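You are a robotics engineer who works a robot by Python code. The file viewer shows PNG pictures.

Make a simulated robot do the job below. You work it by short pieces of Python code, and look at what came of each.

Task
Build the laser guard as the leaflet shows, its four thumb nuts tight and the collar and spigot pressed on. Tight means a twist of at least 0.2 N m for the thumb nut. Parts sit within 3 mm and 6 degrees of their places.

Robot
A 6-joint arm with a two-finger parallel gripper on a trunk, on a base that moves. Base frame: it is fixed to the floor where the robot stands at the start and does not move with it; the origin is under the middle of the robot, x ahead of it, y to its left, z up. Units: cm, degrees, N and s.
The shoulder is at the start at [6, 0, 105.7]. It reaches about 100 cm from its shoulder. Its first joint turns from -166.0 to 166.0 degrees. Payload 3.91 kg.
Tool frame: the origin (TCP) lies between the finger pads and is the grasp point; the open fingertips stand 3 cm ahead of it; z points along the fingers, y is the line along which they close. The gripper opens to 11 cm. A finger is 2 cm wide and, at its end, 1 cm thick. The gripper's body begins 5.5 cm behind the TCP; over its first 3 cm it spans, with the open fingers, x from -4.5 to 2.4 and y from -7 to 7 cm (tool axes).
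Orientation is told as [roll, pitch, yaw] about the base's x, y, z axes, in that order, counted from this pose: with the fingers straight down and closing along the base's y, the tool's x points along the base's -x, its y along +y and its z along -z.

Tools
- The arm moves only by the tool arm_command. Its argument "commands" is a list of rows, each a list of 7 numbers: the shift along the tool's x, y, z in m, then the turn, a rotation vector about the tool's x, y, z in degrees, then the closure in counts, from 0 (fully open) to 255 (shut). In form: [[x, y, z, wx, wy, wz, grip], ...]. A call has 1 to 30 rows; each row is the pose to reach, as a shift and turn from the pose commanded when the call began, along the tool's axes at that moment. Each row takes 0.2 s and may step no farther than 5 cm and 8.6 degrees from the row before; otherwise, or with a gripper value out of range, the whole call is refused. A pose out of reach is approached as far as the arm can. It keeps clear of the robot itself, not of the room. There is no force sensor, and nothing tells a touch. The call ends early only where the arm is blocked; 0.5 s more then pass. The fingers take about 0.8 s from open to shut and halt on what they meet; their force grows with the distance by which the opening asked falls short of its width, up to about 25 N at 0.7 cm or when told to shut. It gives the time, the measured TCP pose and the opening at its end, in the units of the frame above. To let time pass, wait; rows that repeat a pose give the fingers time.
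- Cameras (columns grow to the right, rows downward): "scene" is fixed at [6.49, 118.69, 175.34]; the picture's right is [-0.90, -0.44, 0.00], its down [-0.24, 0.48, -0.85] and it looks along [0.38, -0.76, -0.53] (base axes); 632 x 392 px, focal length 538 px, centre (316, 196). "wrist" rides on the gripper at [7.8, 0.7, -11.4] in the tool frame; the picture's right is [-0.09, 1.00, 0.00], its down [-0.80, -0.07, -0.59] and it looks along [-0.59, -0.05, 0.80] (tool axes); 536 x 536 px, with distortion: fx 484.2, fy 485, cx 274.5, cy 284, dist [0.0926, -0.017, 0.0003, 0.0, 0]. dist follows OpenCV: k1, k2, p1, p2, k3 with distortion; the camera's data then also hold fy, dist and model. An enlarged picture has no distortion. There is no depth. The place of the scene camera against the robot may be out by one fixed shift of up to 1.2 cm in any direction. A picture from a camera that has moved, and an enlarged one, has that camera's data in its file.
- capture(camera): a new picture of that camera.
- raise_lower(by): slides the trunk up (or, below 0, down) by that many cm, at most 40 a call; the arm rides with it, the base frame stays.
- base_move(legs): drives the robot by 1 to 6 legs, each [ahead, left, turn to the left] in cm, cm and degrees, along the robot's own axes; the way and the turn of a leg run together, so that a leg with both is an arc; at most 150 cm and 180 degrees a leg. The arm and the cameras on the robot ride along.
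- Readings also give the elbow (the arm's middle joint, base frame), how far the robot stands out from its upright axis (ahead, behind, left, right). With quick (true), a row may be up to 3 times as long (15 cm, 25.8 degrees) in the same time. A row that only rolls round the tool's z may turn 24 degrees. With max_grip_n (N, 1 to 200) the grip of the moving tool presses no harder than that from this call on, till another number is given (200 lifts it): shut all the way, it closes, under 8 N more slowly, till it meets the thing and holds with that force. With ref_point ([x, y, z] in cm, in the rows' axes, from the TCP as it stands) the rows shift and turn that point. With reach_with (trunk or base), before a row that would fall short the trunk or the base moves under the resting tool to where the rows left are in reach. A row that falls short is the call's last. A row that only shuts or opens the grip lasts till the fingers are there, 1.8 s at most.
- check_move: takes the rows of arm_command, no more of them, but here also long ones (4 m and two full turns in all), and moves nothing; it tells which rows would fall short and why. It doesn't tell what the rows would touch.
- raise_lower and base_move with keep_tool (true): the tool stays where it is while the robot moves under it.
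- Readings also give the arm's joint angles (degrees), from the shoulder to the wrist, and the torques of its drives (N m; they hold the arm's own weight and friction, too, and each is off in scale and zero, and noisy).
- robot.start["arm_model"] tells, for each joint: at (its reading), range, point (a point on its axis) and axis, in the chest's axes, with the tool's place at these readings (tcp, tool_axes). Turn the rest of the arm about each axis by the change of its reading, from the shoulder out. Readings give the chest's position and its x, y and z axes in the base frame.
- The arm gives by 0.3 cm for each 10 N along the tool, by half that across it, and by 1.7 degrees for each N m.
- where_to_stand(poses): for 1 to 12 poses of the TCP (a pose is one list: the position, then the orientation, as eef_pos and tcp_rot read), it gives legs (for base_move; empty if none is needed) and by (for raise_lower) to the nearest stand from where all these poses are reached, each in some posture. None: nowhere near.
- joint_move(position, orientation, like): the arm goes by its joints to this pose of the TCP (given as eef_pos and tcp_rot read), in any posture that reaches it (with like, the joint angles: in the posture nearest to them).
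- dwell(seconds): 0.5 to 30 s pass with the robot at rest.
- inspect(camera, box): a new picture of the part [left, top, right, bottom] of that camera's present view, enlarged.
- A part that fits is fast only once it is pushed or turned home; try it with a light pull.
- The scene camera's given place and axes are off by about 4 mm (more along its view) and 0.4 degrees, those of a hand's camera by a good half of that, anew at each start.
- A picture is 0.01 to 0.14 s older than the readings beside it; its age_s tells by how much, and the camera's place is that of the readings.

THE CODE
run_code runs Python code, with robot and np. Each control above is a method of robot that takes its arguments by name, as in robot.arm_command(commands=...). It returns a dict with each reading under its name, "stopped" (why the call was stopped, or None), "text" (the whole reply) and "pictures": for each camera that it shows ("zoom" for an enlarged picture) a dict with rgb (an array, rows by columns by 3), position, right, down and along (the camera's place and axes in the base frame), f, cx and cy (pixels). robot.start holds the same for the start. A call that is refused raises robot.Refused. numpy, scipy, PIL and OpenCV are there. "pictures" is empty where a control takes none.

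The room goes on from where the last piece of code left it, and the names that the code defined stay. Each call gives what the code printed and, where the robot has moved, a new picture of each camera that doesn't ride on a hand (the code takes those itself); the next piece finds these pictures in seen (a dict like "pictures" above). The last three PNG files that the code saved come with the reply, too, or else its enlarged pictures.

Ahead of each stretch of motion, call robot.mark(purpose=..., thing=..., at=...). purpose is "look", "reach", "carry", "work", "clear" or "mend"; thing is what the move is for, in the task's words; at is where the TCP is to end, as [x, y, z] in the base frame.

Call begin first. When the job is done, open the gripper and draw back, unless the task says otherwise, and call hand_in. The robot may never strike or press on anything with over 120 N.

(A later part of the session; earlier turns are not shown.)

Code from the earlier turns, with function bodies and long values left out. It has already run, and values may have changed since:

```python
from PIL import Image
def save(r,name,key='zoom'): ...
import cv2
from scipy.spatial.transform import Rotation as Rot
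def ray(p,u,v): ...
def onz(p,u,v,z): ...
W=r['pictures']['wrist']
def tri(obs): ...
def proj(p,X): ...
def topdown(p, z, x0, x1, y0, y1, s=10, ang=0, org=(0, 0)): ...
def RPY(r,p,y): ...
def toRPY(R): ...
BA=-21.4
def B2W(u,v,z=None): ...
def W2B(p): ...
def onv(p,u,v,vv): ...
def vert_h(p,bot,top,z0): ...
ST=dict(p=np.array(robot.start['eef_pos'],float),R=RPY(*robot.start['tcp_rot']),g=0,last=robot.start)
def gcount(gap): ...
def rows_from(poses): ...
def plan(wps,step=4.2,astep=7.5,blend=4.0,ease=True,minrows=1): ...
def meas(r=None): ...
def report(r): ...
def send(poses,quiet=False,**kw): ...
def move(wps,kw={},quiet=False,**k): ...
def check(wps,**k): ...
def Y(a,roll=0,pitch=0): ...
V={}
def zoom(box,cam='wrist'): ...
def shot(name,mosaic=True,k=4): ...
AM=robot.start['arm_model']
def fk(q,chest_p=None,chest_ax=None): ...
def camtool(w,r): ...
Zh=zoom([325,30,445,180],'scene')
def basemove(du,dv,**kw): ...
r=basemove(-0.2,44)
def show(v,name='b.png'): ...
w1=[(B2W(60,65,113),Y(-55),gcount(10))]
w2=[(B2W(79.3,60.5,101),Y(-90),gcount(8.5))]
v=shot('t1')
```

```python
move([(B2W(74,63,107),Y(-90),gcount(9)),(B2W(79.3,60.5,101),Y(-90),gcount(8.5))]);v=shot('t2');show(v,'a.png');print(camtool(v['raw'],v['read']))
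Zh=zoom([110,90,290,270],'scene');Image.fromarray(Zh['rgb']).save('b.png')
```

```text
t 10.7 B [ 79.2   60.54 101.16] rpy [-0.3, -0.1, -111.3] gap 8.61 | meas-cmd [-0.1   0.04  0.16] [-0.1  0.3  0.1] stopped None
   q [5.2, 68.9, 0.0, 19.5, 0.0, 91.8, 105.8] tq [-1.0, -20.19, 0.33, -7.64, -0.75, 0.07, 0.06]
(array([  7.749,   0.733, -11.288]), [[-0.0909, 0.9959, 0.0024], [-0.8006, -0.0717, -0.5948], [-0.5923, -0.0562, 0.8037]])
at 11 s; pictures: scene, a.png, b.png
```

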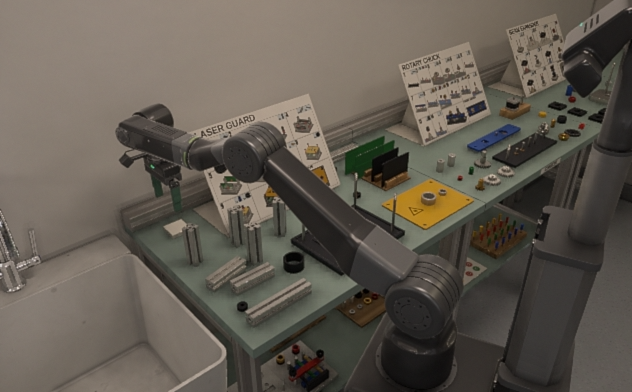

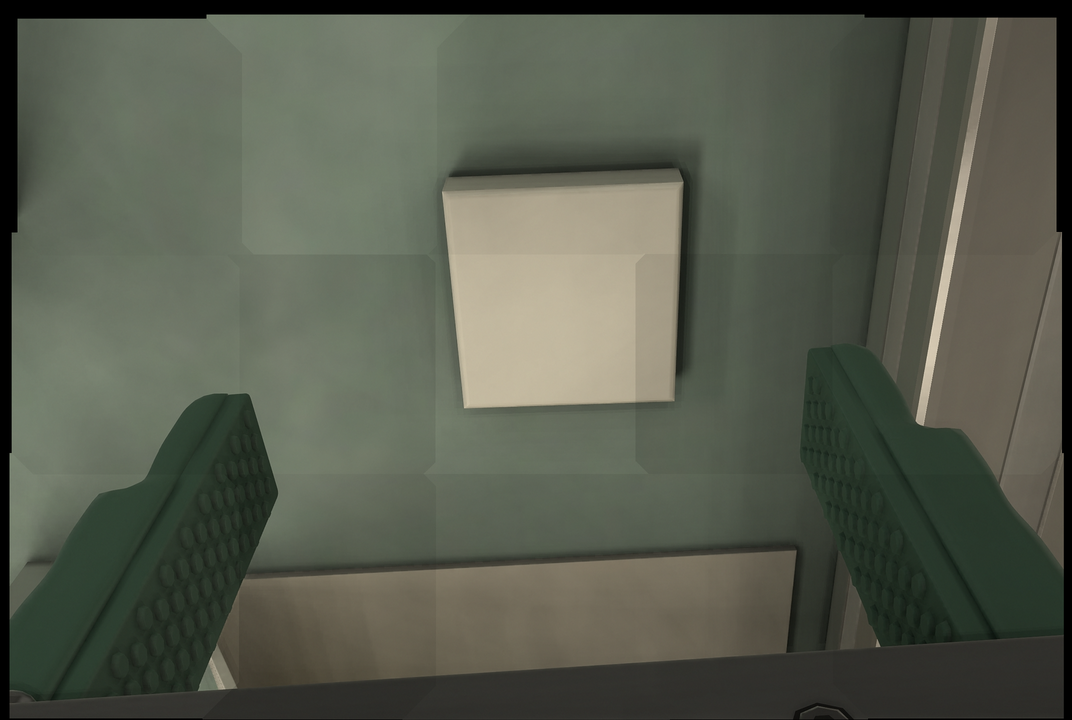

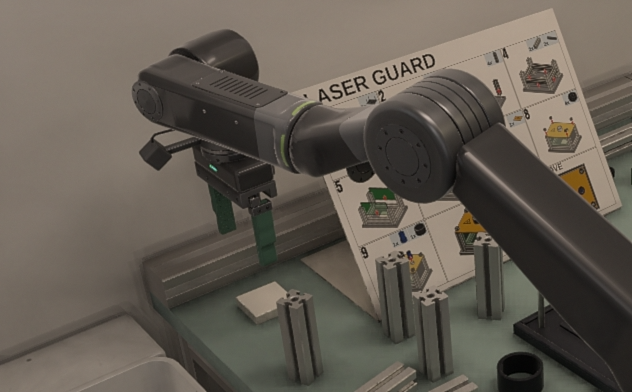

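```python
def Bp(n,x,y): return (V[n]['big'],2*x,2*y)
def crop(n,cx,cy,half=60,out=None,scale=4):
    im=V[n]['big']['rgb'];x0=int(2*cx-half);y0=int(2*cy-half)
    c=im[max(y0,0):y0+2*half,max(x0,0):x0+2*half];return cv2.resize(c,None,fx=scale,fy=scale,interpolation=cv2.INTER_CUBIC)
for a,b in [(('t1',775,520),('t2',464,408)),(('t1',873,577),('t2',675,401))]:
    X,e=tri([Bp(*a),Bp(*b)]);print(W2B(X),e)
for z in (87.6,87.9,88.2):
    C=np.array([W2B(onz(*Bp('t2',*q),z)) for q in [(442,191),(684,182),(675,401),(464,408)]]);print(z,np.round(C[:,:2],2).tolist(),C.mean(0),np.linalg.norm(C-np.roll(C,1,0),axis=1))
print([W2B(onz(*Bp('t2',*q),86.9)) for q in [(449,176),(680,168)]])
C=np.array([W2B(onz(*Bp('plate1',*q),88.4)) for q in [(548,170),(701,153),(703,300),(562,316)]]);print('recess',np.round(C,2).tolist(),C.mean(0),np.linalg.norm(C-np.roll(C,1,0),axis=1))
# rails in left1 and t1
for a,b in [(('left1',159,325),('t1',12,290)),(('left1',176,387),('t1',87,329)),(('left1',283,463),('t1',235,305)),(('left1',308,516),('t1',315,330))]:
    X,e=tri([Bp(*a),Bp(*b)]);print('rail',W2B(X),e)
```

```text
[76.39745456 56.20402662 88.64769039] [0.103, 0.103]
[82.12139389 56.01792557 88.81046223] [0.095, 0.095]
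87.6 [[76.54, 61.76], [82.51, 61.45], [82.22, 55.5], [76.24, 55.79]] [79.37660359 58.62402141 87.6       ] [5.9730111  5.97895937 5.9569367  5.98656013]
87.9 [[76.58, 61.84], [82.48, 61.53], [82.19, 55.65], [76.28, 55.94]] [79.38387675 58.74107365 87.9       ] [5.90084423 5.90672064 5.88496404 5.91422956]
88.2 [[76.62, 61.92], [82.45, 61.61], [82.16, 55.81], [76.33, 56.09]] [79.3911499  58.85812589 88.2       ] [5.82867736 5.8344819  5.81299139 5.84189899]
[array([76.67546707, 61.91899739, 86.9       ]), array([82.48412722, 61.60317393, 86.9       ])]
recess [[41.64, 23.89, 88.4], [41.54, 30.07, 88.4], [47.67, 30.17, 88.4], [47.83, 23.95, 88.4]] [44.66993665 27.02066352 88.4       ] [6.19578567 6.17551844 6.12165288 6.22111801]
rail [45.71053514 51.32454174 91.0544415 ] [0.071, 0.071]
rail [48.4261065  51.24604445 91.22745553] [0.117, 0.117]
rail [52.73247672 54.71862877 90.97071708] [0.069, 0.069]
rail [55.57969886 55.26386087 91.09785025] [0.133, 0.133]
at 11 s; pictures: none, as the robot has not moved
```

```python
M0=np.array([[-0.0887,0.996,0.001],[-0.801,-0.0707,-0.5944],[-0.592,-0.0535,0.8041]]).T
U,_,Vt=np.linalg.svd(M0);M0=U@Vt;C0=np.array([7.77,0.68,-11.40])
def toolcam(n,C=None,M=None):
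    b=dict(V[n]['big']);C=C0 if C is None else C;M=M0 if M is None else M
    b.update(position=C,right=M[:,0],down=M[:,1],along=M[:,2]);return b
def ony(p,u,v,y):
    o,d=ray(p,u,v);return o+d*(y-o[1])/d[1]
for n,g,qs in [('t2',8.61,[(808,350),(801,456),(247,394),(278,493)]),('t1',10.12,[(846,346),(836,452),(211,397),(244,496)]),('left1',11.0,[(874,343),(863,449),(187,399),(219,497)])]:
    print(n,[np.round(ony(toolcam(n),2*x,2*y,g/2*(1 if x>540 else -1)),2).tolist() for x,y in qs])
im=V['t2']['big']['rgb'];c=np.hstack([im[740:1060,380:640],im[650:970,1560:1820]])
c=np.clip(c.astype(float)*1.8,0,255).astype(np.uint8)
Image.fromarray(cv2.resize(c,None,fx=2.2,fy=2.2,interpolation=cv2.INTER_CUBIC)).save('a.png')
```

```text
t2 [[0.86, 4.3, 3.48], [-1.1, 4.3, 3.41], [1.8, -4.3, 1.52], [0.06, -4.3, 1.57]]
t1 [[0.65, 5.06, 3.98], [-1.39, 5.06, 3.95], [1.57, -5.06, 2.03], [-0.24, -5.06, 2.06]]
left1 [[0.7, 5.5, 3.9], [-1.29, 5.5, 3.82], [1.5, -5.5, 2.17], [-0.25, -5.5, 2.11]]
at 11 s; pictures: a.png
```

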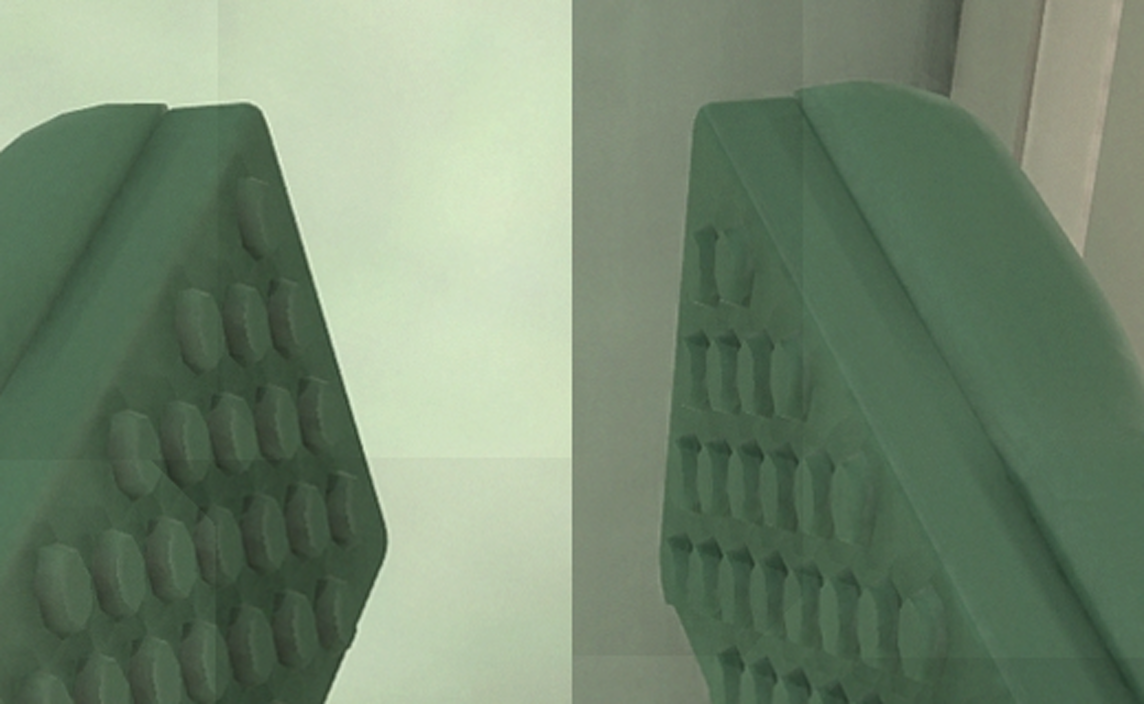

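```python
from scipy.optimize import least_squares
from scipy.ndimage import map_coordinates, gaussian_filter
def campose_tool(w):
    Rc=np.array([w['right'],w['down'],w['along']]).T;U,_,Vt=np.linalg.svd(Rc);Rc=U@Vt
    R=Rc@M0.T;return np.array(w['position'])-R@C0,R
for n,v in V.items():
    pe,Re=meas(v['read']);pc,Rc=campose_tool(v['raw']);pf,Rf=fk(v['read']['joint angles'],v['read']['chest position'],v['read']['chest axes'])
    rv=lambda A,B:np.round(Rot.from_matrix(A@B.T).as_rotvec(degrees=True),2)
    print(n,'cam-eef',np.round(pc-pe,2),rv(Rc,Re),'fk-eef',np.round(pf-pe,2),rv(Rf,Re),'cmd-eef',np.round(v['cmd'][0]-pe,2),rv(v['cmd'][1],Re))
im=V['left1']['big']['rgb'];c=np.hstack([im[760:1060,280:500],im[650:950,1690:1910]])
c=np.clip(c.astype(float)*1.8,0,255).astype(np.uint8)
Image.fromarray(cv2.resize(c,None,fx=2.5,fy=2.5,interpolation=cv2.INTER_CUBIC)).save('a.png')
```

```text
plate1 cam-eef [-0.04  0.    0.04] [ 0.11 -0.02  0.14] fk-eef [-0.05 -0.09  0.05] [ 0.01 -0.06  0.08] cmd-eef [-0.21 -0.04 -0.13] [-0.13 -0.06  0.2 ]
left1 cam-eef [ 0.03  0.16 -0.03] [0.04 0.02 0.07] fk-eef [ 0.05 -0.01 -0.05] [ 0.07  0.02 -0.02] cmd-eef [0. 0. 0.] [0. 0. 0.]
t1 cam-eef [-0.1  -0.15 -0.04] [-0.03 -0.   -0.08] fk-eef [-0.12 -0.27 -0.04] [-0.01 -0.08 -0.18] cmd-eef [-0.08 -0.23  0.02] [ 0.17 -0.27 -0.1 ]
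t2 cam-eef [ 0.01 -0.03 -0.11] [ 0.01  0.09 -0.13] fk-eef [ 0.04 -0.09 -0.05] [ 0.06  0.04 -0.11] cmd-eef [ 0.08 -0.08 -0.16] [-0.02 -0.32 -0.1 ]
at 11 s; pictures: a.png
```

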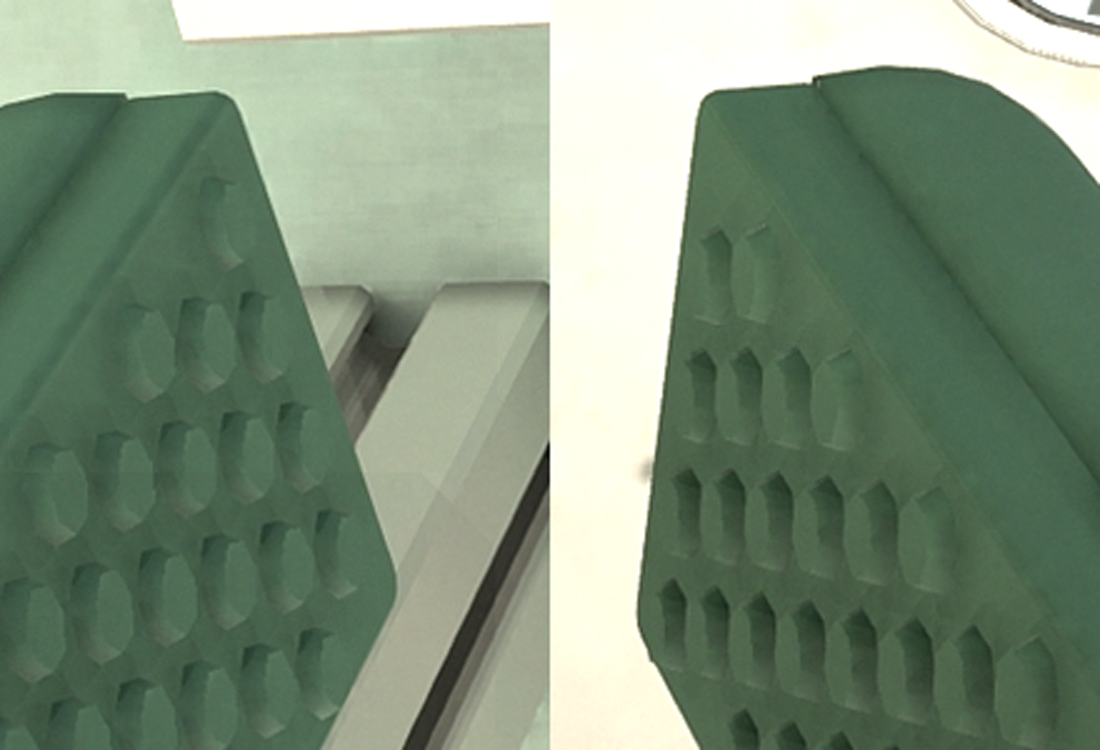

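```python
RB=Rot.from_euler('z',-BA,degrees=True).as_matrix()   # world -> bench axes
FKB=np.array([0,0,0.])
def fused(v):
    pe,Re=meas(v['read']);pc,Rc=campose_tool(v['raw']);pf,Rf=fk(v['read']['joint angles'],v['read']['chest position'],v['read']['chest axes'])
    p=0.65*pc+0.15*pf+0.2*pe
    R=Rot.from_matrix([Rc,Rf,Re]).mean([0.5,0.3,0.2]).as_matrix()
    return RB@p,RB@R
MT=np.zeros(6)
def mount(m=None):
    m=MT if m is None else m
    return C0+m[:3],Rot.from_rotvec(m[3:],degrees=True).as_matrix()@M0
def camB(n,m=None,d=None,tool=False):
    v=V[n];C,M=mount(m)
    if tool: p,R=np.zeros(3),np.eye(3)
    else:
        if 'fused' not in v: v['fused']=fused(v)
        p,R=v['fused']
        if d is None: d=v.get('d')
        if d is not None: p=p+d[:3];R=Rot.from_rotvec(d[3:],degrees=True).as_matrix()@R
    b=v['big'];A=R@M
    return dict(rgb=b['rgb'],position=p+R@C,right=A[:,0],down=A[:,1],along=A[:,2],f=b['f'],cx=b['cx'],cy=b['cy'])
def gray(n):
    v=V[n]
    if 'gray' not in v: v['gray']=gaussian_filter(v['big']['rgb'].astype(np.float32),(1.0,1.0,0))
    return v['gray']
def snap2d(n,uv,nr,search=6,pol=0):
    g=gray(n);s=np.arange(-search,search+0.01,0.25);tg=np.stack([-nr[:,1],nr[:,0]],1);prof=0
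    for o in (-1.5,0,1.5):
        Q=uv[:,None,:]+s[None,:,None]*nr[:,None,:]+o*tg[:,None,:]-0.5
        prof=prof+np.stack([map_coordinates(g[...,c],[Q[...,1],Q[...,0]],order=1) for c in range(3)],-1)/3
    d=(prof[:,4:]-prof[:,:-4]);sc=s[2:-2]
    mag=np.linalg.norm(d,axis=-1)/3**.5 if pol==0 else np.maximum(pol*d.mean(-1),0)
    i=mag.argmax(1);off=np.zeros(len(uv));st=mag.max(1)
    for k in range(len(uv)):
        a,b=max(i[k]-6,0),i[k]+7;w=np.maximum(mag[k,a:b]-0.6*st[k],0);off[k]=(w@sc[a:b])/max(w.sum(),1e-9)
    ok=(i>0)&(i<len(sc)-1)
    return uv+off[:,None]*nr,st*ok
def line2d(n,a,b,search=6,pol=0,trim=0.12):
    a=2*np.array(a,float);b=2*np.array(b,float);t=np.linspace(trim,1-trim,30)[:,None];uv=a+t*(b-a);d=(b-a)/np.linalg.norm(b-a);nr=np.tile([-d[1],d[0]],(30,1))
    q,st=snap2d(n,uv,nr,search,pol);q=q[st>0.3*np.median(st)]
    vx,vy,x0,y0=cv2.fitLine(q.astype(np.float32),cv2.DIST_HUBER,0.5,0.001,0.001).ravel()
    return np.array([-vy,vx,vy*x0-vx*y0],float)
def inter(l1,l2): x=np.cross(l1,l2);return x[:2]/x[2]
def quad(n,qs,**k):
    L=[line2d(n,qs[i],qs[(i+1)%4],**k) for i in range(4)];return [inter(L[i-1],L[i]) for i in range(4)]
tq=quad('t2',[(442,191),(684,182),(675,401),(464,408)]);print(np.array(tq)/2)
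# finger tip edges at full opening
fl=line2d('left1',(187,399),(219,497));fr=line2d('left1',(874,343),(863,449))
fl2=line2d('left1',(166,399),(185,398),search=4);fr2=line2d('left1',(876,343),(897,341),search=4)
print(inter(fl,fl2)/2,inter(fr,fr2)/2)
PTS={'r1':[('left1',159,325),('t1',12,290)],'r2':[('left1',176,387),('t1',87,329)],'r3':[('left1',283,463),('t1',235,305)],'r4':[('left1',308,516),('t1',315,330)],
 'tA':[('t1',774,520),('t2',*(tq[3]/2))],'tB':[('t1',873,577),('t2',*(tq[2]/2))]}
def fingerres(m):
    c=camB('left1',m,tool=True);r=[]
    for l,s in ((fl,-1),(fr,1)):
        uv=proj(c,[[1,s*5.5,3],[-1,s*5.5,3]]);r+=list((uv@l[:2]+l[2])/3)
    for l,s in ((fl2,-1),(fr2,1)):
        uv=proj(c,[[1,s*5.7,3]]);r+=list((uv@l[:2]+l[2])/6)
    return r
names=['left1','t1','t2']
def res(x):
    m=x[:6];r=list(m[:3]/0.25)+list(m[3:]/0.25)+fingerres(m);ds={n:x[6+6*i:12+6*i] for i,n in enumerate(names)}
    for d in ds.values(): r+=list(d[:3]/0.035)+list(d[3:]/0.05)
    X=x[24:].reshape(-1,3)
    for k,obs in enumerate(PTS.values()):
        for n,a,b in obs: r+=list((proj(camB(n,m,ds[n]),X[k])[0]-[2*a,2*b])/2.0)
    r+=list((X[:4,2]-X[:4,2].mean())/0.02)+[(X[4,2]-X[5,2])/0.02]
    return np.array(r)
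X0=np.array([tri([(camB(n),2*a,2*b) for n,a,b in obs])[0] for obs in PTS.values()])
s=least_squares(res,np.r_[np.zeros(24),X0.ravel()]);cov=np.linalg.inv(s.jac.T@s.jac)
print('mount',np.round(s.x[:6],3),np.round(np.sqrt(np.diag(cov))[:6],3),'chi2',2*s.cost,len(s.fun)-len(s.x));print(np.round(s.x[24:].reshape(-1,3),2),np.round(np.sqrt(np.diag(cov))[24:],2));print(np.round(fingerres(s.x[:6]),2))
MT=s.x[:6].copy();zt=s.x[24:].reshape(-1,3)[4:,2].mean()
C=np.array([onz(camB('t2'),*q,zt) for q in tq]);print(np.round(C,2),C.mean(0),np.linalg.norm(C-np.roll(C,1,0),axis=1))
lb=line2d('t2',(449,176),(680,168),search=5);x=1130;y=-(lb[0]*x+lb[2])/lb[1];o,d=ray(camB('t2'),x,y)
e=C[1]-C[0];nn=np.array([-e[1],e[0],0]);t=(C[0]-o)@nn/(d@nn);print('tile foot',o+t*d)
```

```text
[[442.04788972 191.44789667]
 [683.63584413 182.02300587]
 [674.2775128  401.15486391]
 [464.00392231 408.2930355 ]]
[186.52401349 397.95280873] [874.87331222 343.22761363]
mount [-0.188  0.33   0.134  0.051  0.041 -0.013] [0.058 0.049 0.04  0.184 0.17  0.131] chi2 16.607196329799535 17
[[46.   51.38 90.76]
 [48.73 51.23 90.77]
 [53.04 54.82 90.75]
 [55.91 55.34 90.76]
 [76.72 56.19 88.64]
 [82.44 55.95 88.65]] [0.08 0.07 0.2  0.08 0.07 0.2  0.07 0.07 0.2  0.07 0.06 0.2  0.05 0.08
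 0.15 0.05 0.08 0.15]
[-0.   -0.24 -0.19  0.19  0.34 -0.1 ]
[[77.02 61.88 88.65]
 [82.7  61.6  88.65]
 [82.42 55.93 88.65]
 [76.74 56.2  88.65]] [79.71947439 58.90333018 88.64508837] [5.69103069 5.69207201 5.68013871 5.68782363]
tile foot [79.92912284 61.73927059 87.4198189 ]
at 11 s; pictures: none, as the robot has not moved
```

```python
def plan(wps,step=4.2,astep=7.5,blend=4.0,ease=True,minrows=1,_old=plan):
    ps=_old(wps,step=step,astep=astep,blend=blend,ease=ease,minrows=minrows)
    # change the opening in steps of 0.5 cm or more
    out=[];g=ST['g'];gl=ps[-1][2]
    for i,(p,R,gg) in enumerate(ps):
        if abs(gg-g)>=12 and (abs(gg-gl)>=12 or abs(gg-gl)<1e-6): g=gg
        elif abs(gg-g)>1e-6 and abs(gg-gl)<12 and abs(gl-g)>1e-6: g=gl
        out.append((p,R,g))
    out[-1]=(out[-1][0],out[-1][1],gl);return out
def P(u,v,z): return B2W(u,v,z)
def grip(g,**kw): return send([(ST['p'],ST['R'],g)],**kw)
def err(n):
    p,R=fused(V[n]);cp,cR=V[n]['cmd'];return np.round(p-RB@cp,2),np.round(Rot.from_matrix(R@(RB@cR).T).as_rotvec(degrees=True),2)
print(err('t1'),err('t2'))
robot.mark(purpose='reach',thing='white tile',at=P(79.75,58.85,91.0).tolist())
move([(P(79.78,58.85,95),Y(-92.8),gcount(7.6)),(P(79.78,58.85,91.0),None,None)],step=3.0)
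v=shot('t3');show(v,'a.png');print(err('t3'))
```

```text
(array([-0.04,  0.09, -0.05]), array([-0.26,  0.16,  0.  ])) (array([-0.08,  0.02,  0.08]), array([-0.1 ,  0.36,  0.  ]))
t 12.0 B [79.88 58.93 90.99] rpy [0.0, -0.2, -114.1] gap 7.59 | meas-cmd [ 0.1   0.08 -0.01] [-0.2   0.01  0.1 ] stopped None
   q [6.5, 74.1, 0.0, 25.0, 0.0, 80.9, 107.3] tq [-1.34, -19.64, 0.92, -6.55, -0.68, 0.12, 0.06]
(array([ 0.05,  0.06, -0.03]), array([-0.09,  0.06,  0.03]))
at 12 s; pictures: scene, a.png
```

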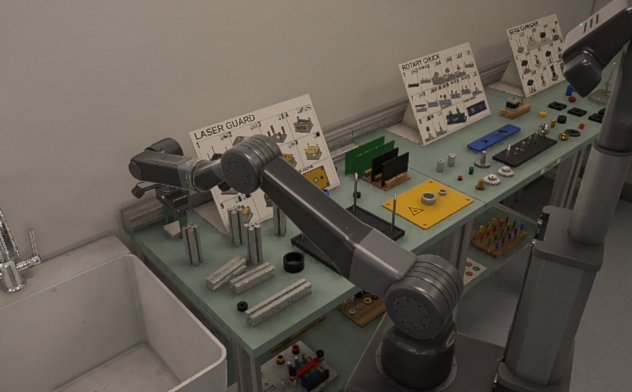

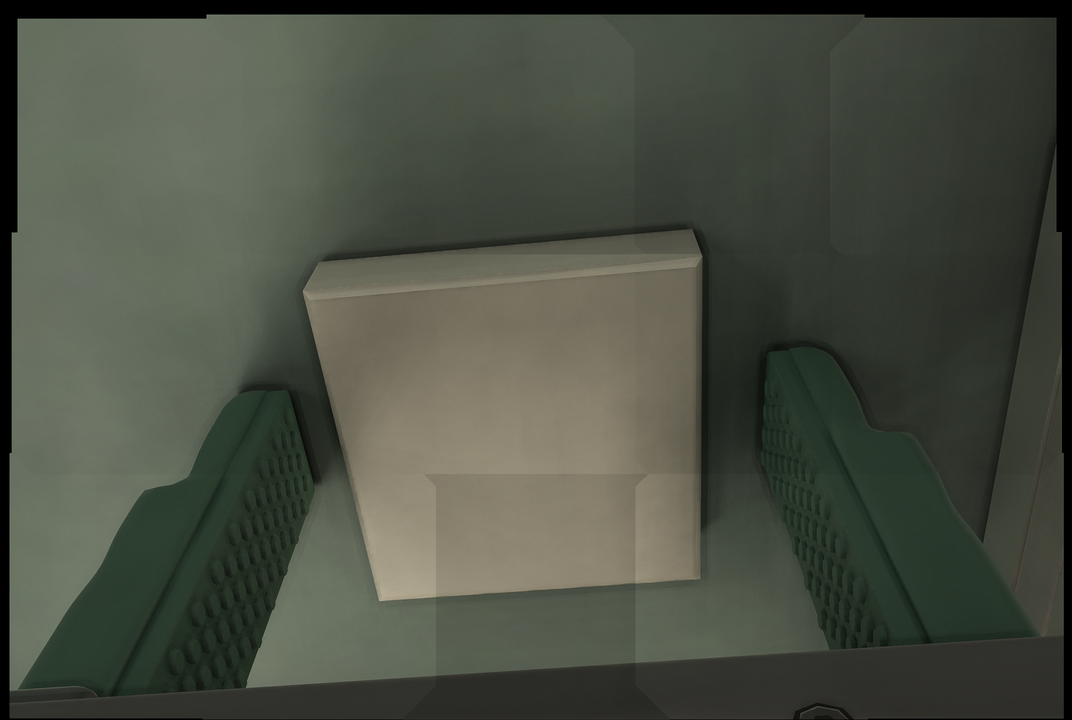

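```python
tq3=quad('t3',[(303,292),(703,258),(700,579),(379,601)],search=5)
for z in (88.5,88.6,88.7,88.8):
    C=np.array([onz(camB('t2'),*q,z) for q in tq]);C3=np.array([onz(camB('t3'),*q,z) for q in tq3])
    print(z,np.round(C.mean(0),2),np.round(np.linalg.norm(C-np.roll(C,1,0),axis=1),3),np.round(C3.mean(0),2),np.round(np.linalg.norm(C3-np.roll(C3,1,0),axis=1),3))
lb=line2d('t3',(319,262),(693,229),search=5);x=1000;y=-(lb[0]*x+lb[2])/lb[1];o,d=ray(camB('t3'),x,y)
C3=np.array([onz(camB('t3'),*q,88.65) for q in tq3]);e=C3[1]-C3[0];nn=np.array([-e[1],e[0],0]);t=(C3[0]-o)@nn/(d@nn);print('tile foot',o+t*d)
grip(255)
v=shot('t4');show(v,'a.png')
```

```text
88.5 [79.72 58.85 88.5 ] [5.726 5.727 5.715 5.723] [79.67 58.8  88.5 ] [5.738 5.792 5.749 5.783]
88.6 [79.72 58.89 88.6 ] [5.702 5.703 5.691 5.699] [79.68 58.85 88.6 ] [5.697 5.75  5.707 5.741]
88.7 [79.72 58.92 88.7 ] [5.678 5.679 5.667 5.675] [79.7  58.91 88.7 ] [5.655 5.708 5.665 5.698]
88.8 [79.72 58.96 88.8 ] [5.654 5.655 5.643 5.651] [79.71 58.96 88.8 ] [5.613 5.666 5.623 5.656]
tile foot [79.7618861  61.72096836 87.30738618]
t 13.2 B [79.89 58.93 91.  ] rpy [0.1, 0.0, -114.2] gap 5.58 | meas-cmd [0.11 0.08 0.  ] [-0.  -0.1 -0. ] stopped None
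   q [6.5, 74.0, 0.0, 25.1, 0.0, 80.7, 107.3] tq [-1.25, -19.25, 0.78, -6.22, -0.63, 0.18, 0.09]
at 13 s; pictures: scene, a.png
```

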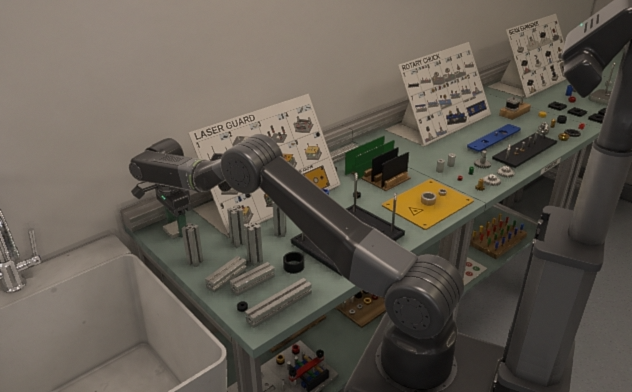

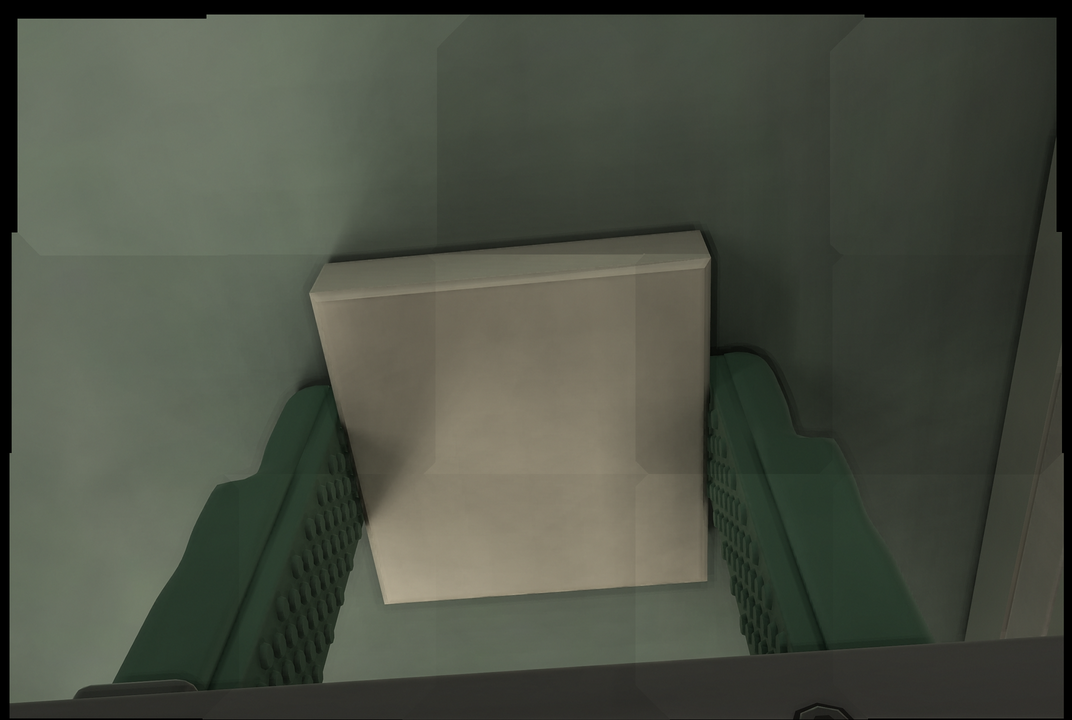

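```python
robot.mark(purpose='carry',thing='white tile',at=P(44.9,27,92).tolist())
move([(P(79.5,59.5,107),None,None),(P(58,56,111),Y(-91),None),(P(45,34,111),Y(-90),None)],blend=8)
v=shot('t5');show(v,'a.png');print(err('t5'))
```

```text
t 17.5 B [ 45.06  34.18 110.73] rpy [-0.2, -0.1, -111.5] gap 5.58 | meas-cmd [ 0.06  0.18 -0.27] [-0.1  0.2 -0.1] stopped None
   q [29.3, 18.0, 0.0, 91.8, -0.2, 70.4, 81.9] tq [-1.42, -8.51, 0.63, -6.87, -0.85, 0.0, 0.06]
(array([ 0.03,  0.04, -0.29]), array([-0.12,  0.21, -0.12]))
at 18 s; pictures: scene, a.png
```

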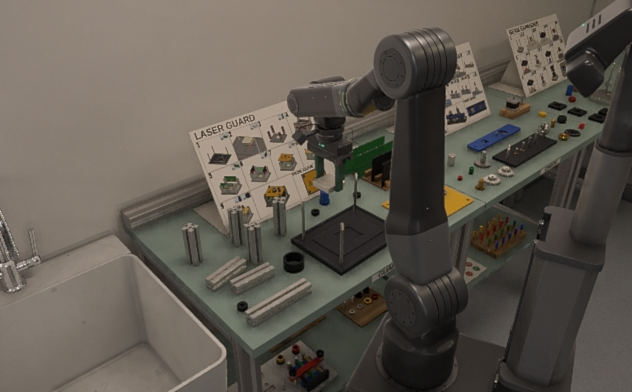

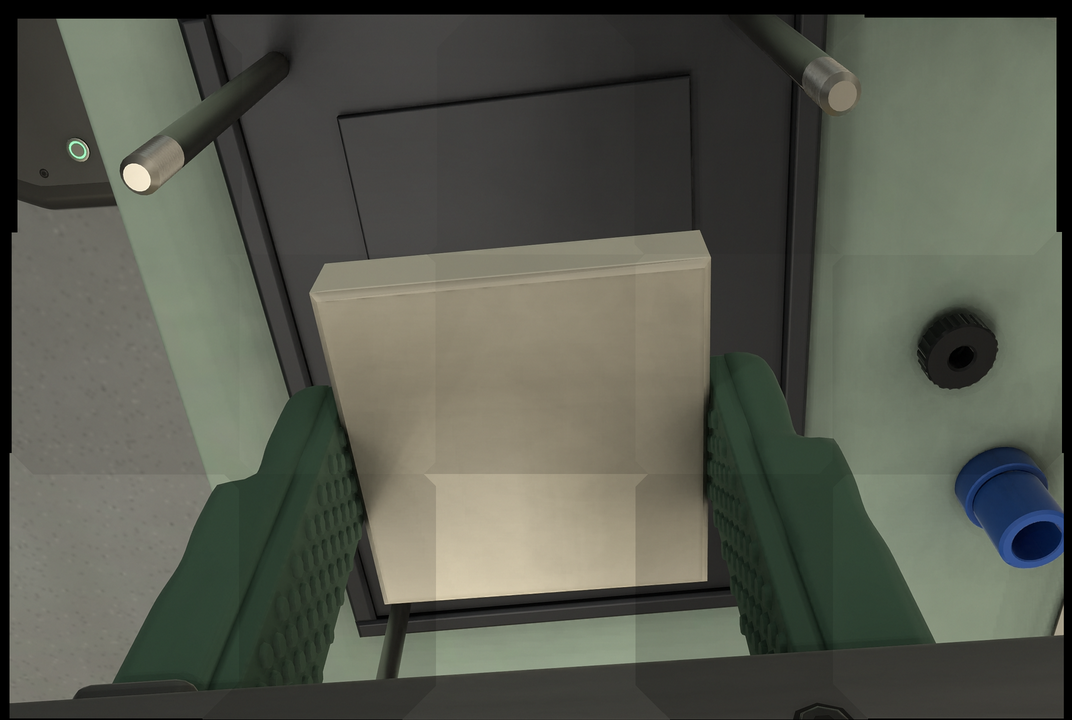

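```python
move([(P(44.9,27.0,101),Y(-90),None)])
v=shot('t6');show(v,'a.png');print(err('t6'))
im=V['plate1']['big']['rgb'][20:1000,500:1950].astype(float);im=np.clip((im/255)**0.6*300,0,255).astype(np.uint8);Image.fromarray(im).save('b.png')
```

```text
t 19.1 B [ 44.93  26.98 100.85] rpy [-0.3, 0.0, -111.5] gap 5.58 | meas-cmd [ 0.03 -0.02 -0.15] [ 0.   0.3 -0.1] stopped None
   q [38.9, 28.9, 0.0, 95.4, -0.3, 55.9, 72.5] tq [-1.34, -10.74, 0.6, -5.68, -0.78, 0.16, 0.09]
(array([ 0.04, -0.09, -0.25]), array([-0.14,  0.31, -0.18]))
at 19 s; pictures: scene, a.png, b.png
```

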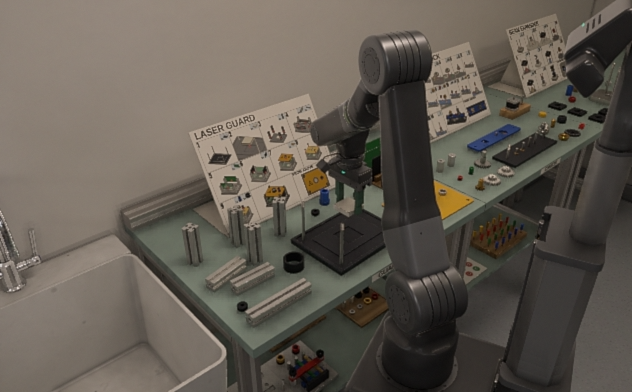

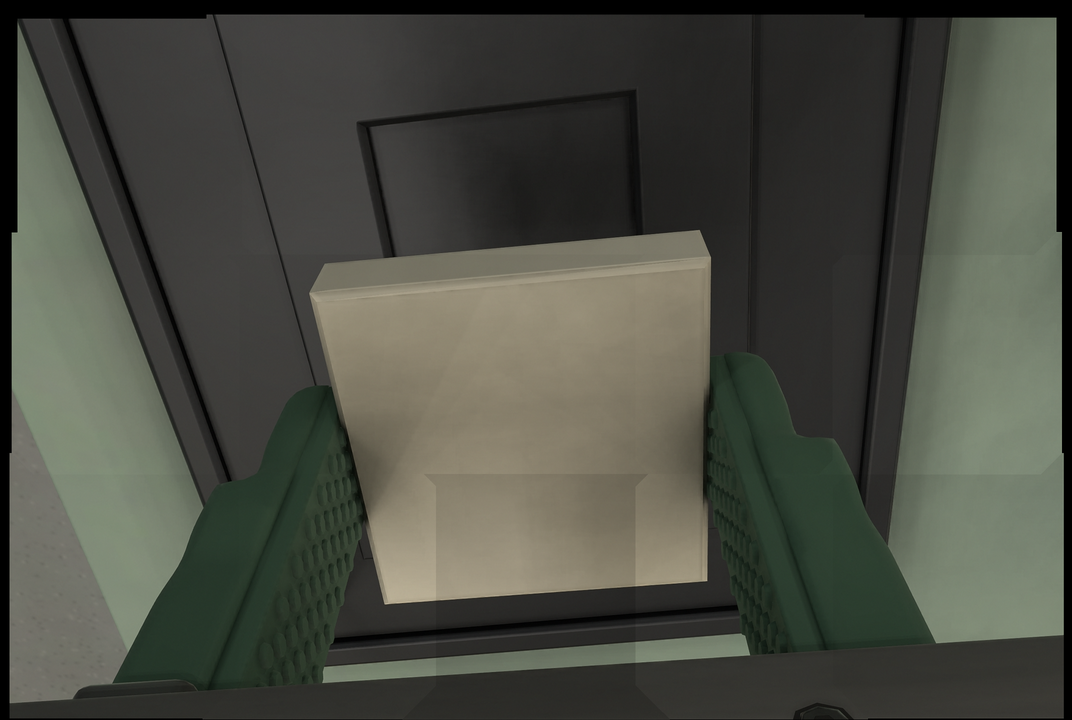

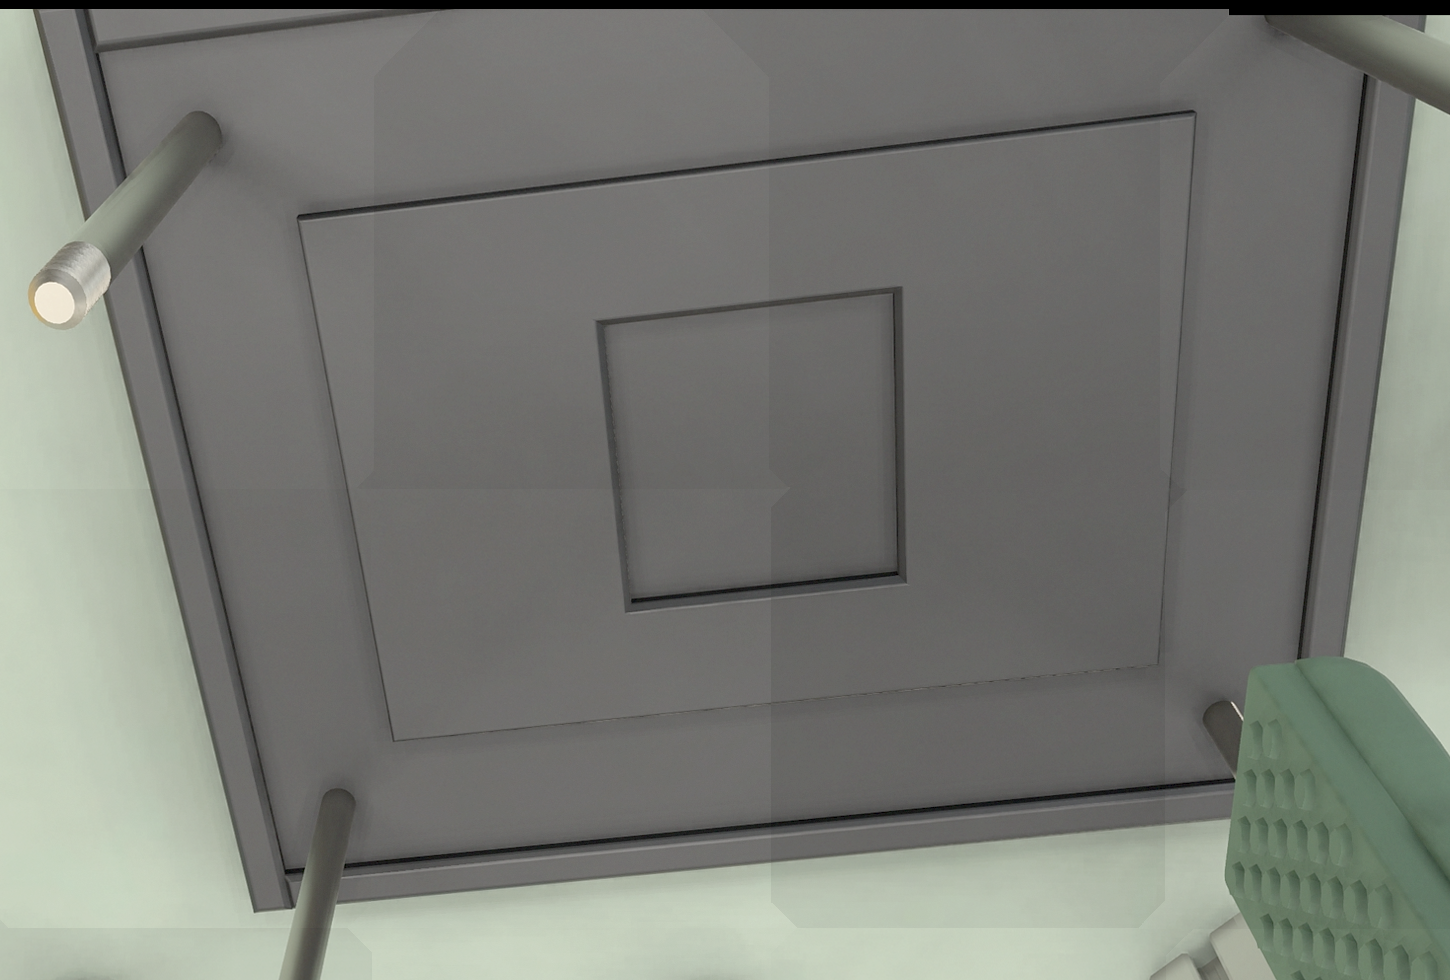

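```python
def seg(n,a,b,**k):
    l=line2d(n,a,b,**k);out=[]
    for q in (a,b):
        q=2*np.array(q,float);out.append(q-l[:2]*(q@l[:2]+l[2]))
    return np.array(out)
def disc(n,c,r,search=5,pol=0,arc=(0,360),it=3,ret=False):
    c=2*np.array(c,float);a=b=2.*r;th=0;ang=np.radians(np.linspace(*arc,48,endpoint=False))
    for i in range(it):
        Rm=np.array([[np.cos(th),-np.sin(th)],[np.sin(th),np.cos(th)]]);nr=np.stack([np.cos(ang),np.sin(ang)],1);loc=nr@Rm
        rad=1/np.sqrt((loc[:,0]/a)**2+(loc[:,1]/b)**2);uv=c+nr*rad[:,None]
        q,st=snap2d(n,uv,nr,search if i==0 else 3,pol);q=q[st>0.25*np.median(st)]
        def f(x):
            Rm=np.array([[np.cos(x[4]),-np.sin(x[4])],[np.sin(x[4]),np.cos(x[4])]]);l=(q-x[:2])@Rm;return (np.hypot(l[:,0]/x[2],l[:,1]/x[3])-1)*x[2]
        s=least_squares(f,[*c,a,b*1.001,th],loss='soft_l1',f_scale=0.4);c=s.x[:2];a,b,th=s.x[2:]
    if ret: return c,a,b,np.std(s.fun)
    print('disc',n,np.round(c/2,1),round(a,1),round(b,1),round(float(np.std(s.fun)),2));return c
OBS=[]   # (kind,view,data,function of the parameters,sigma)
PAR=dict(pu=44.9,pv=27.0,pa=0.,ra=7.,rb=10.,rz=101.4,rec=3.05,iz=89.1,oa=9.,ob=12.,oz=89.2)
def PL(q,a,b,z):
    c,s=np.cos(np.radians(q['pa'])),np.sin(np.radians(q['pa']));return np.array([q['pu']+c*a-s*b,q['pv']+s*a+c*b,z])
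RODS=dict(FL=(-1,1),FR=(-1,-1),BL=(1,1),BR=(1,-1))
def rodtip(k): return lambda q:PL(q,RODS[k][0]*q['ra'],RODS[k][1]*q['rb'],q['rz'])
def edge(ka,kb,kz,side):
    sa,sb={'F':((-1,-1),(-1,1)),'B':((1,1),(-1,1)),'L':((-1,1),(1,1)),'R':((-1,1),(-1,-1))}[side]
    return lambda q:np.array([PL(q,sa[i]*q[ka],sb[i]*q[kb],q[kz]) for i in (0,1)])
for n,k,c,r in [('plate1','FR',(277,161),10),('plate1','FL',(1028,74),12.5),('plate1','BR',(384,572),6.5),('t5','FL',(137,177),14),('t5','BL',(842,96),15)]:
    OBS.append(('pt',n,disc(n,c,r,pol=-1),rodtip(k),0.7))
for n,side,a,b in [('plate1','F',(548,170),(701,153)),('plate1','L',(701,153),(703,300)),('plate1','B',(703,300),(562,316)),('plate1','R',(562,316),(548,170)),
                   ('t6','L',(357,122),(636,89)),('t6','F',(357,122),(385,256)),('t6','B',(636,89),(642,232))]:
    OBS.append(('ln',n,seg(n,a,b,search=4),edge('rec','rec','iz',side),1.0))
for n,side,a,b in [('plate1','R',(267,16),(377,465)),('plate1','B',(425,461),(865,419)),('plate1','L',(961,30),(922,335)),('t5','F',(180,22),(290,392)),('t5','B',(828,18),(806,430)),('t5','R',(405,633),(735,604)),
                   ('t6','F',(20,22),(203,503)),('t6','B',(951,20),(890,535)),('t6','R',(330,666),(742,634))]:
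    OBS.append(('ln',n,seg(n,a,b,search=6),edge('oa','ob','oz',side),1.5))
# parts seen twice
def freept(name,obs,sig=2.0):
    X=tri([(camB(n),*uv) for n,uv in obs])[0]
    for i,k in enumerate('uvz'): PAR[name+k]=X[i]
    for n,uv in obs: OBS.append(('pt',n,np.array(uv,float),lambda q,name=name:np.array([q[name+k] for k in 'uvz']),sig))
for k in ('r1','r2','r3','r4'): freept(k,[(n,(2*a,2*b)) for n,a,b in PTS[k]])
freept('tA',[('t1',(1548,1040)),('t2',tq[3]),('t3',tq3[3])],1.5);freept('tB',[('t1',(1746,1154)),('t2',tq[2]),('t3',tq3[2])],1.5)
freept('tC',[('t2',tq[1]),('t3',tq3[1])],2.5);freept('tD',[('t2',tq[0]),('t3',tq3[0])],2.5)
EXTRA=[lambda q:[(q[k+'z']-q['r1z'])/0.03 for k in('r2','r3','r4')]+[(q[k+'z']-q['tAz'])/0.02 for k in('tB','tC','tD')]]
def obsres(o,cam,q):
    kind,n,dat,fn,sig=o
    if kind=='pt': return (proj(cam,fn(q))[0]-dat)/sig
    if kind=='ln':
        X=fn(q);nrm=np.cross(X[0]-cam['position'],X[1]-cam['position']);l=np.array([nrm@cam['right'],nrm@cam['down'],nrm@cam['along']]);l/=np.hypot(*l[:2])
        return ((dat[:,0]-cam['cx'])*l[0]+(dat[:,1]-cam['cy'])*l[1]+cam['f']*l[2])/sig
    if kind=='fn': return fn(cam,q,dat)/sig
def adjust(OBS,PAR,free=None,fitmount=True,extra=(),sp=0.035,sa=0.05,verbose=True,commit=True):
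    global MT
    names=sorted({o[1] for o in OBS});keys=list(PAR) if free is None else list(free);nv=len(names)
    def unpack(x):
        q=dict(PAR);q.update(zip(keys,x[6+6*nv:]));return (x[:6] if fitmount else MT),{n:x[6+6*i:12+6*i] for i,n in enumerate(names)},q
    def res(x):
        m,ds,q=unpack(x);r=[x[:3]/0.25,x[3:6]/0.25]
        if fitmount: r.append(fingerres(m))
        cams={n:camB(n,m,ds[n]) for n in names}
        for d in ds.values(): r+= [d[:3]/sp,d[3:]/sa]
        for e in extra: r.append(e(q))
        for o in OBS: r.append(obsres(o,cams[o[1]],q))
        return np.concatenate(r)
    s=least_squares(res,np.r_[MT,np.zeros(6*nv),[PAR[k] for k in keys]],loss='soft_l1',f_scale=2.0,x_scale='jac')
    sd=np.sqrt(np.diag(np.linalg.pinv(s.jac.T@s.jac)));m,ds,q=unpack(s.x)
    if verbose:
        print('chi2',round(2*s.cost,1),'dof',len(s.fun)-len(s.x))
        if fitmount: print('mount',np.round(m,3),'+-',np.round(sd[:6],3))
        print({k:(round(float(q[k]),3),round(float(e),3)) for k,e in zip(keys,sd[6+6*nv:])})
        for n in names:
            rr=np.concatenate([obsres(o,camB(n,m,ds[n]),q) for o in OBS if o[1]==n]);print('  ',n,np.round(ds[n],3),'rms',round(float(np.sqrt(np.mean(rr**2))),2),'max',round(float(abs(rr).max()),1))
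    if commit:
        if fitmount: MT=m.copy()
        for n in names: V[n]['d']=ds[n].copy()
        PAR.update(q)
    return q,ds
q,ds=adjust(OBS,PAR,extra=EXTRA)
tq6=quad('t6',[(310,293),(711,258),(708,581),(385,604)],search=5,trim=0.03)
ct=camB('t6',tool=True);zt=fused(V['t4'])[0][2]-PAR['tAz'];C=np.array([onz(ct,*x,zt) for x in tq6]);print('tile in hand',np.round(C,2),C.mean(0),np.linalg.norm(C-np.roll(C,1,0),axis=1))
```

```text
disc plate1 [277.3 161.4] 18.6 22.1 0.03
disc plate1 [1030.2   74.7] 18.7 25.2 0.04
disc plate1 [383.6 571.9] 15.1 11.8 0.11
disc t5 [136.9 177.4] 24.1 31.0 0.05
disc t5 [842.6  96.1] 26.6 32.2 0.07
chi2 35.3 dof 55
mount [-0.164  0.289  0.126 -0.127  0.013  0.052] +- [0.044 0.024 0.033 0.048 0.071 0.107]
{'pu': (44.411, 0.025), 'pv': (27.28, 0.029), 'pa': (0.851, 0.113), 'ra': (6.985, 0.019), 'rb': (9.986, 0.024), 'rz': (101.669, 0.062), 'rec': (2.998, 0.01), 'iz': (89.684, 0.092), 'oa': (9.488, 0.031), 'ob': (12.502, 0.039), 'oz': (89.477, 0.097), 'r1u': (46.001, 0.058), 'r1v': (51.412, 0.069), 'r1z': (90.657, 0.129), 'r2u': (48.726, 0.058), 'r2v': (51.261, 0.071), 'r2z': (90.671, 0.13), 'r3u': (53.064, 0.054), 'r3v': (54.84, 0.064), 'r3z': (90.649, 0.131), 'r4u': (55.936, 0.055), 'r4v': (55.352, 0.064), 'r4z': (90.66, 0.131), 'tAu': (76.73, 0.033), 'tAv': (56.247, 0.06), 'tAz': (88.714, 0.088), 'tBu': (82.422, 0.034), 'tBv': (55.974, 0.066), 'tBz': (88.727, 0.09), 'tCu': (82.706, 0.038), 'tCv': (61.624, 0.05), 'tCz': (88.714, 0.091), 'tDu': (77.017, 0.035), 'tDv': (61.904, 0.046), 'tDz': (88.715, 0.091)}
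   left1 [ 0.001 -0.002  0.001 -0.002  0.001  0.002] rms 0.82 max 1.4
   plate1 [-0.007  0.    -0.001 -0.006  0.003  0.009] rms 0.24 max 0.6
   t1 [-0.006 -0.004 -0.011  0.001  0.014 -0.014] rms 1.05 max 2.7
   t2 [-0.02   0.001  0.007  0.001  0.009  0.002] rms 0.39 max 0.7
   t3 [ 0.026  0.005  0.002 -0.002  0.     0.002] rms 0.23 max 0.4
   t5 [-0.01   0.002 -0.01  -0.004 -0.028 -0.036] rms 0.33 max 0.8
   t6 [ 0.017 -0.002  0.011 -0.005 -0.005  0.024] rms 0.94 max 2.1
tile in hand [[ 2.84 -2.92  2.33]
 [ 2.84  2.85  2.33]
 [-2.94  2.84  2.33]
 [-2.94 -2.92  2.33]] [-0.05196219 -0.03795027  2.32882878] [5.78399124 5.7680395  5.77975376 5.76293664]
at 19 s; pictures: none, as the robot has not moved
```

```python
PAR.update(ra=7.,rb=10.,oa=9.5,ob=12.5,rec=3.0)
FREE=[k for k in PAR if k not in('ra','rb','oa','ob','rec')]
q,ds=adjust(OBS,PAR,free=FREE,extra=EXTRA)
def tcpB(n):
    v=V[n];p,R=v.get('fused') or fused(v);d=v.get('d',np.zeros(6));return p+d[:3],Rot.from_rotvec(d[3:],degrees=True).as_matrix()@R
def errB(n):
    p,R=tcpB(n);cp,cR=V[n]['cmd'];return p-RB@cp,R@(RB@cR).T
def YB(a): return RB@Y(a)
def aim(pB,RBm,n,wp=1.0,wr=1.0):
    """command that should bring the real TCP to (pB,RBm), given the error seen at view n"""
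    ep,eR=errB(n);eR=Rot.from_rotvec(wr*Rot.from_matrix(eR).as_rotvec()).as_matrix()
    return RB.T@(np.array(pB)-wp*ep),RB.T@eR.T@RBm
p,R=aim([PAR['pu']+0.03,PAR['pv']+0.03,94.0],YB(-90+PAR['pa']),'t6')
move([(p,R,None)],step=3)
v=shot('t7');show(v,'a.png');print(tcpB('t7')[0],err('t7'))
```

```text
chi2 37.3 dof 60
mount [-0.143  0.288  0.124 -0.123 -0.005  0.029] +- [0.031 0.023 0.032 0.047 0.051 0.102]
{'pu': (44.415, 0.025), 'pv': (27.281, 0.028), 'pa': (0.873, 0.108), 'rz': (101.634, 0.04), 'iz': (89.656, 0.05), 'oz': (89.461, 0.043), 'r1u': (46.0, 0.056), 'r1v': (51.414, 0.069), 'r1z': (90.664, 0.124), 'r2u': (48.726, 0.056), 'r2v': (51.264, 0.07), 'r2z': (90.678, 0.126), 'r3u': (53.062, 0.052), 'r3v': (54.845, 0.063), 'r3z': (90.655, 0.126), 'r4u': (55.934, 0.054), 'r4v': (55.358, 0.064), 'r4z': (90.666, 0.126), 'tAu': (76.732, 0.033), 'tAv': (56.259, 0.058), 'tAz': (88.717, 0.088), 'tBu': (82.426, 0.034), 'tBv': (55.988, 0.063), 'tBz': (88.73, 0.089), 'tCu': (82.707, 0.038), 'tCv': (61.64, 0.046), 'tCz': (88.717, 0.09), 'tDu': (77.017, 0.035), 'tDv': (61.917, 0.042), 'tDz': (88.718, 0.09)}
   left1 [ 0.    -0.001  0.001 -0.002  0.001  0.002] rms 0.82 max 1.4
   plate1 [-0.016 -0.003 -0.002 -0.006 -0.015  0.011] rms 0.26 max 0.5
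   t1 [-0.006 -0.004 -0.011  0.001  0.014 -0.014] rms 1.05 max 2.7
   t2 [-0.019  0.002  0.007  0.001  0.009  0.002] rms 0.39 max 0.7
   t3 [ 0.026  0.003  0.003 -0.002  0.     0.002] rms 0.22 max 0.4
   t5 [-0.005  0.01  -0.006  0.005 -0.027 -0.037] rms 0.29 max 0.6
   t6 [ 0.022 -0.007  0.008  0.003 -0.007  0.024] rms 1.0 max 2.5
t 20.3 B [44.23 27.56 94.08] rpy [0.3, 0.0, -110.6] gap 5.58 | meas-cmd [-0.14  0.15 -0.17] [-0.14  0.   -0.23] stopped None
   q [38.4, 35.0, 0.0, 100.2, 0.1, 44.5, 71.6] tq [-1.32, -11.26, 0.58, -4.8, -0.59, 0.13, 0.07]
[44.31394391 27.51254001 94.11136587] (array([-0.06,  0.1 , -0.13]), array([-0.09,  0.03, -0.18]))
at 20 s; pictures: scene, a.png
```

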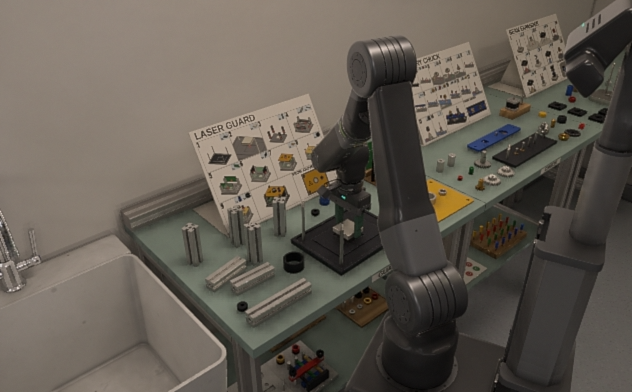

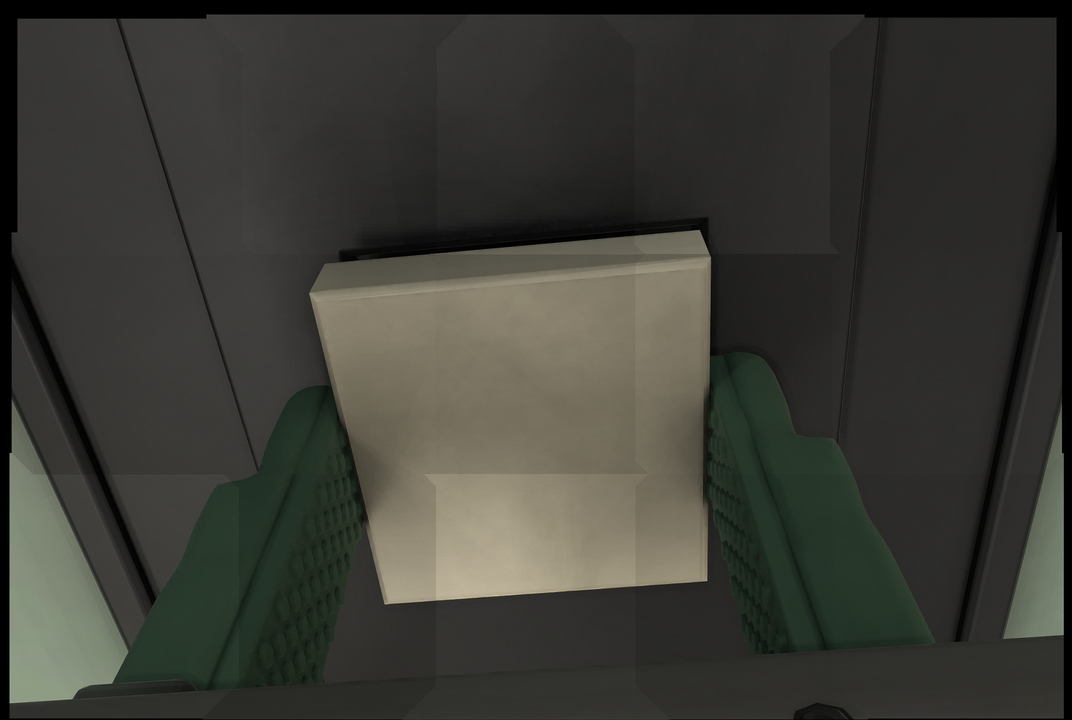

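```python
O7=[('ln','t7',seg('t7',(340,250),(708,217),search=4,pol=-1),edge('rec','rec','iz','L'),1.0),
    ('ln','t7',seg('t7',(10,393),(128,648),search=6),edge('oa','ob','oz','F'),1.5),('ln','t7',seg('t7',(1062,405),(1004,636),search=6),edge('oa','ob','oz','B'),1.5),
    ('pt','t7',np.array([680,500.]),lambda q:PL(q,-3,3,q['iz']),2.0),('pt','t7',np.array([1417,434.]),lambda q:PL(q,3,3,q['iz']),2.0)]
q,ds=adjust(O7,PAR,free=[],fitmount=False)
p,R=tcpB('t7');print(p,toRPY(RB.T@R))
# tile bottom near edge in the hand
ct=camB('t7',tool=True);sb=seg('t7',(325,264),(699,230),search=5)
for z in (3.4,3.5,3.6): print(z,[np.round(onz(ct,*x,z),2) for x in sb])
```

```text
chi2 7.6 dof 10
{}
   t7 [-0.029  0.039  0.04  -0.002 -0.009  0.025] rms 0.69 max 1.7
[44.28476352 27.55117577 94.15141818] [ 2.79288962e-01  4.66261002e-02 -1.10524568e+02]
3.4 [array([ 2.89, -2.88,  3.4 ]), array([2.89, 2.82, 3.4 ])]
3.5 [array([ 2.86, -2.9 ,  3.5 ]), array([2.86, 2.83, 3.5 ])]
3.6 [array([ 2.83, -2.93,  3.6 ]), array([2.83, 2.84, 3.6 ])]
at 20 s; pictures: none, as the robot has not moved
```

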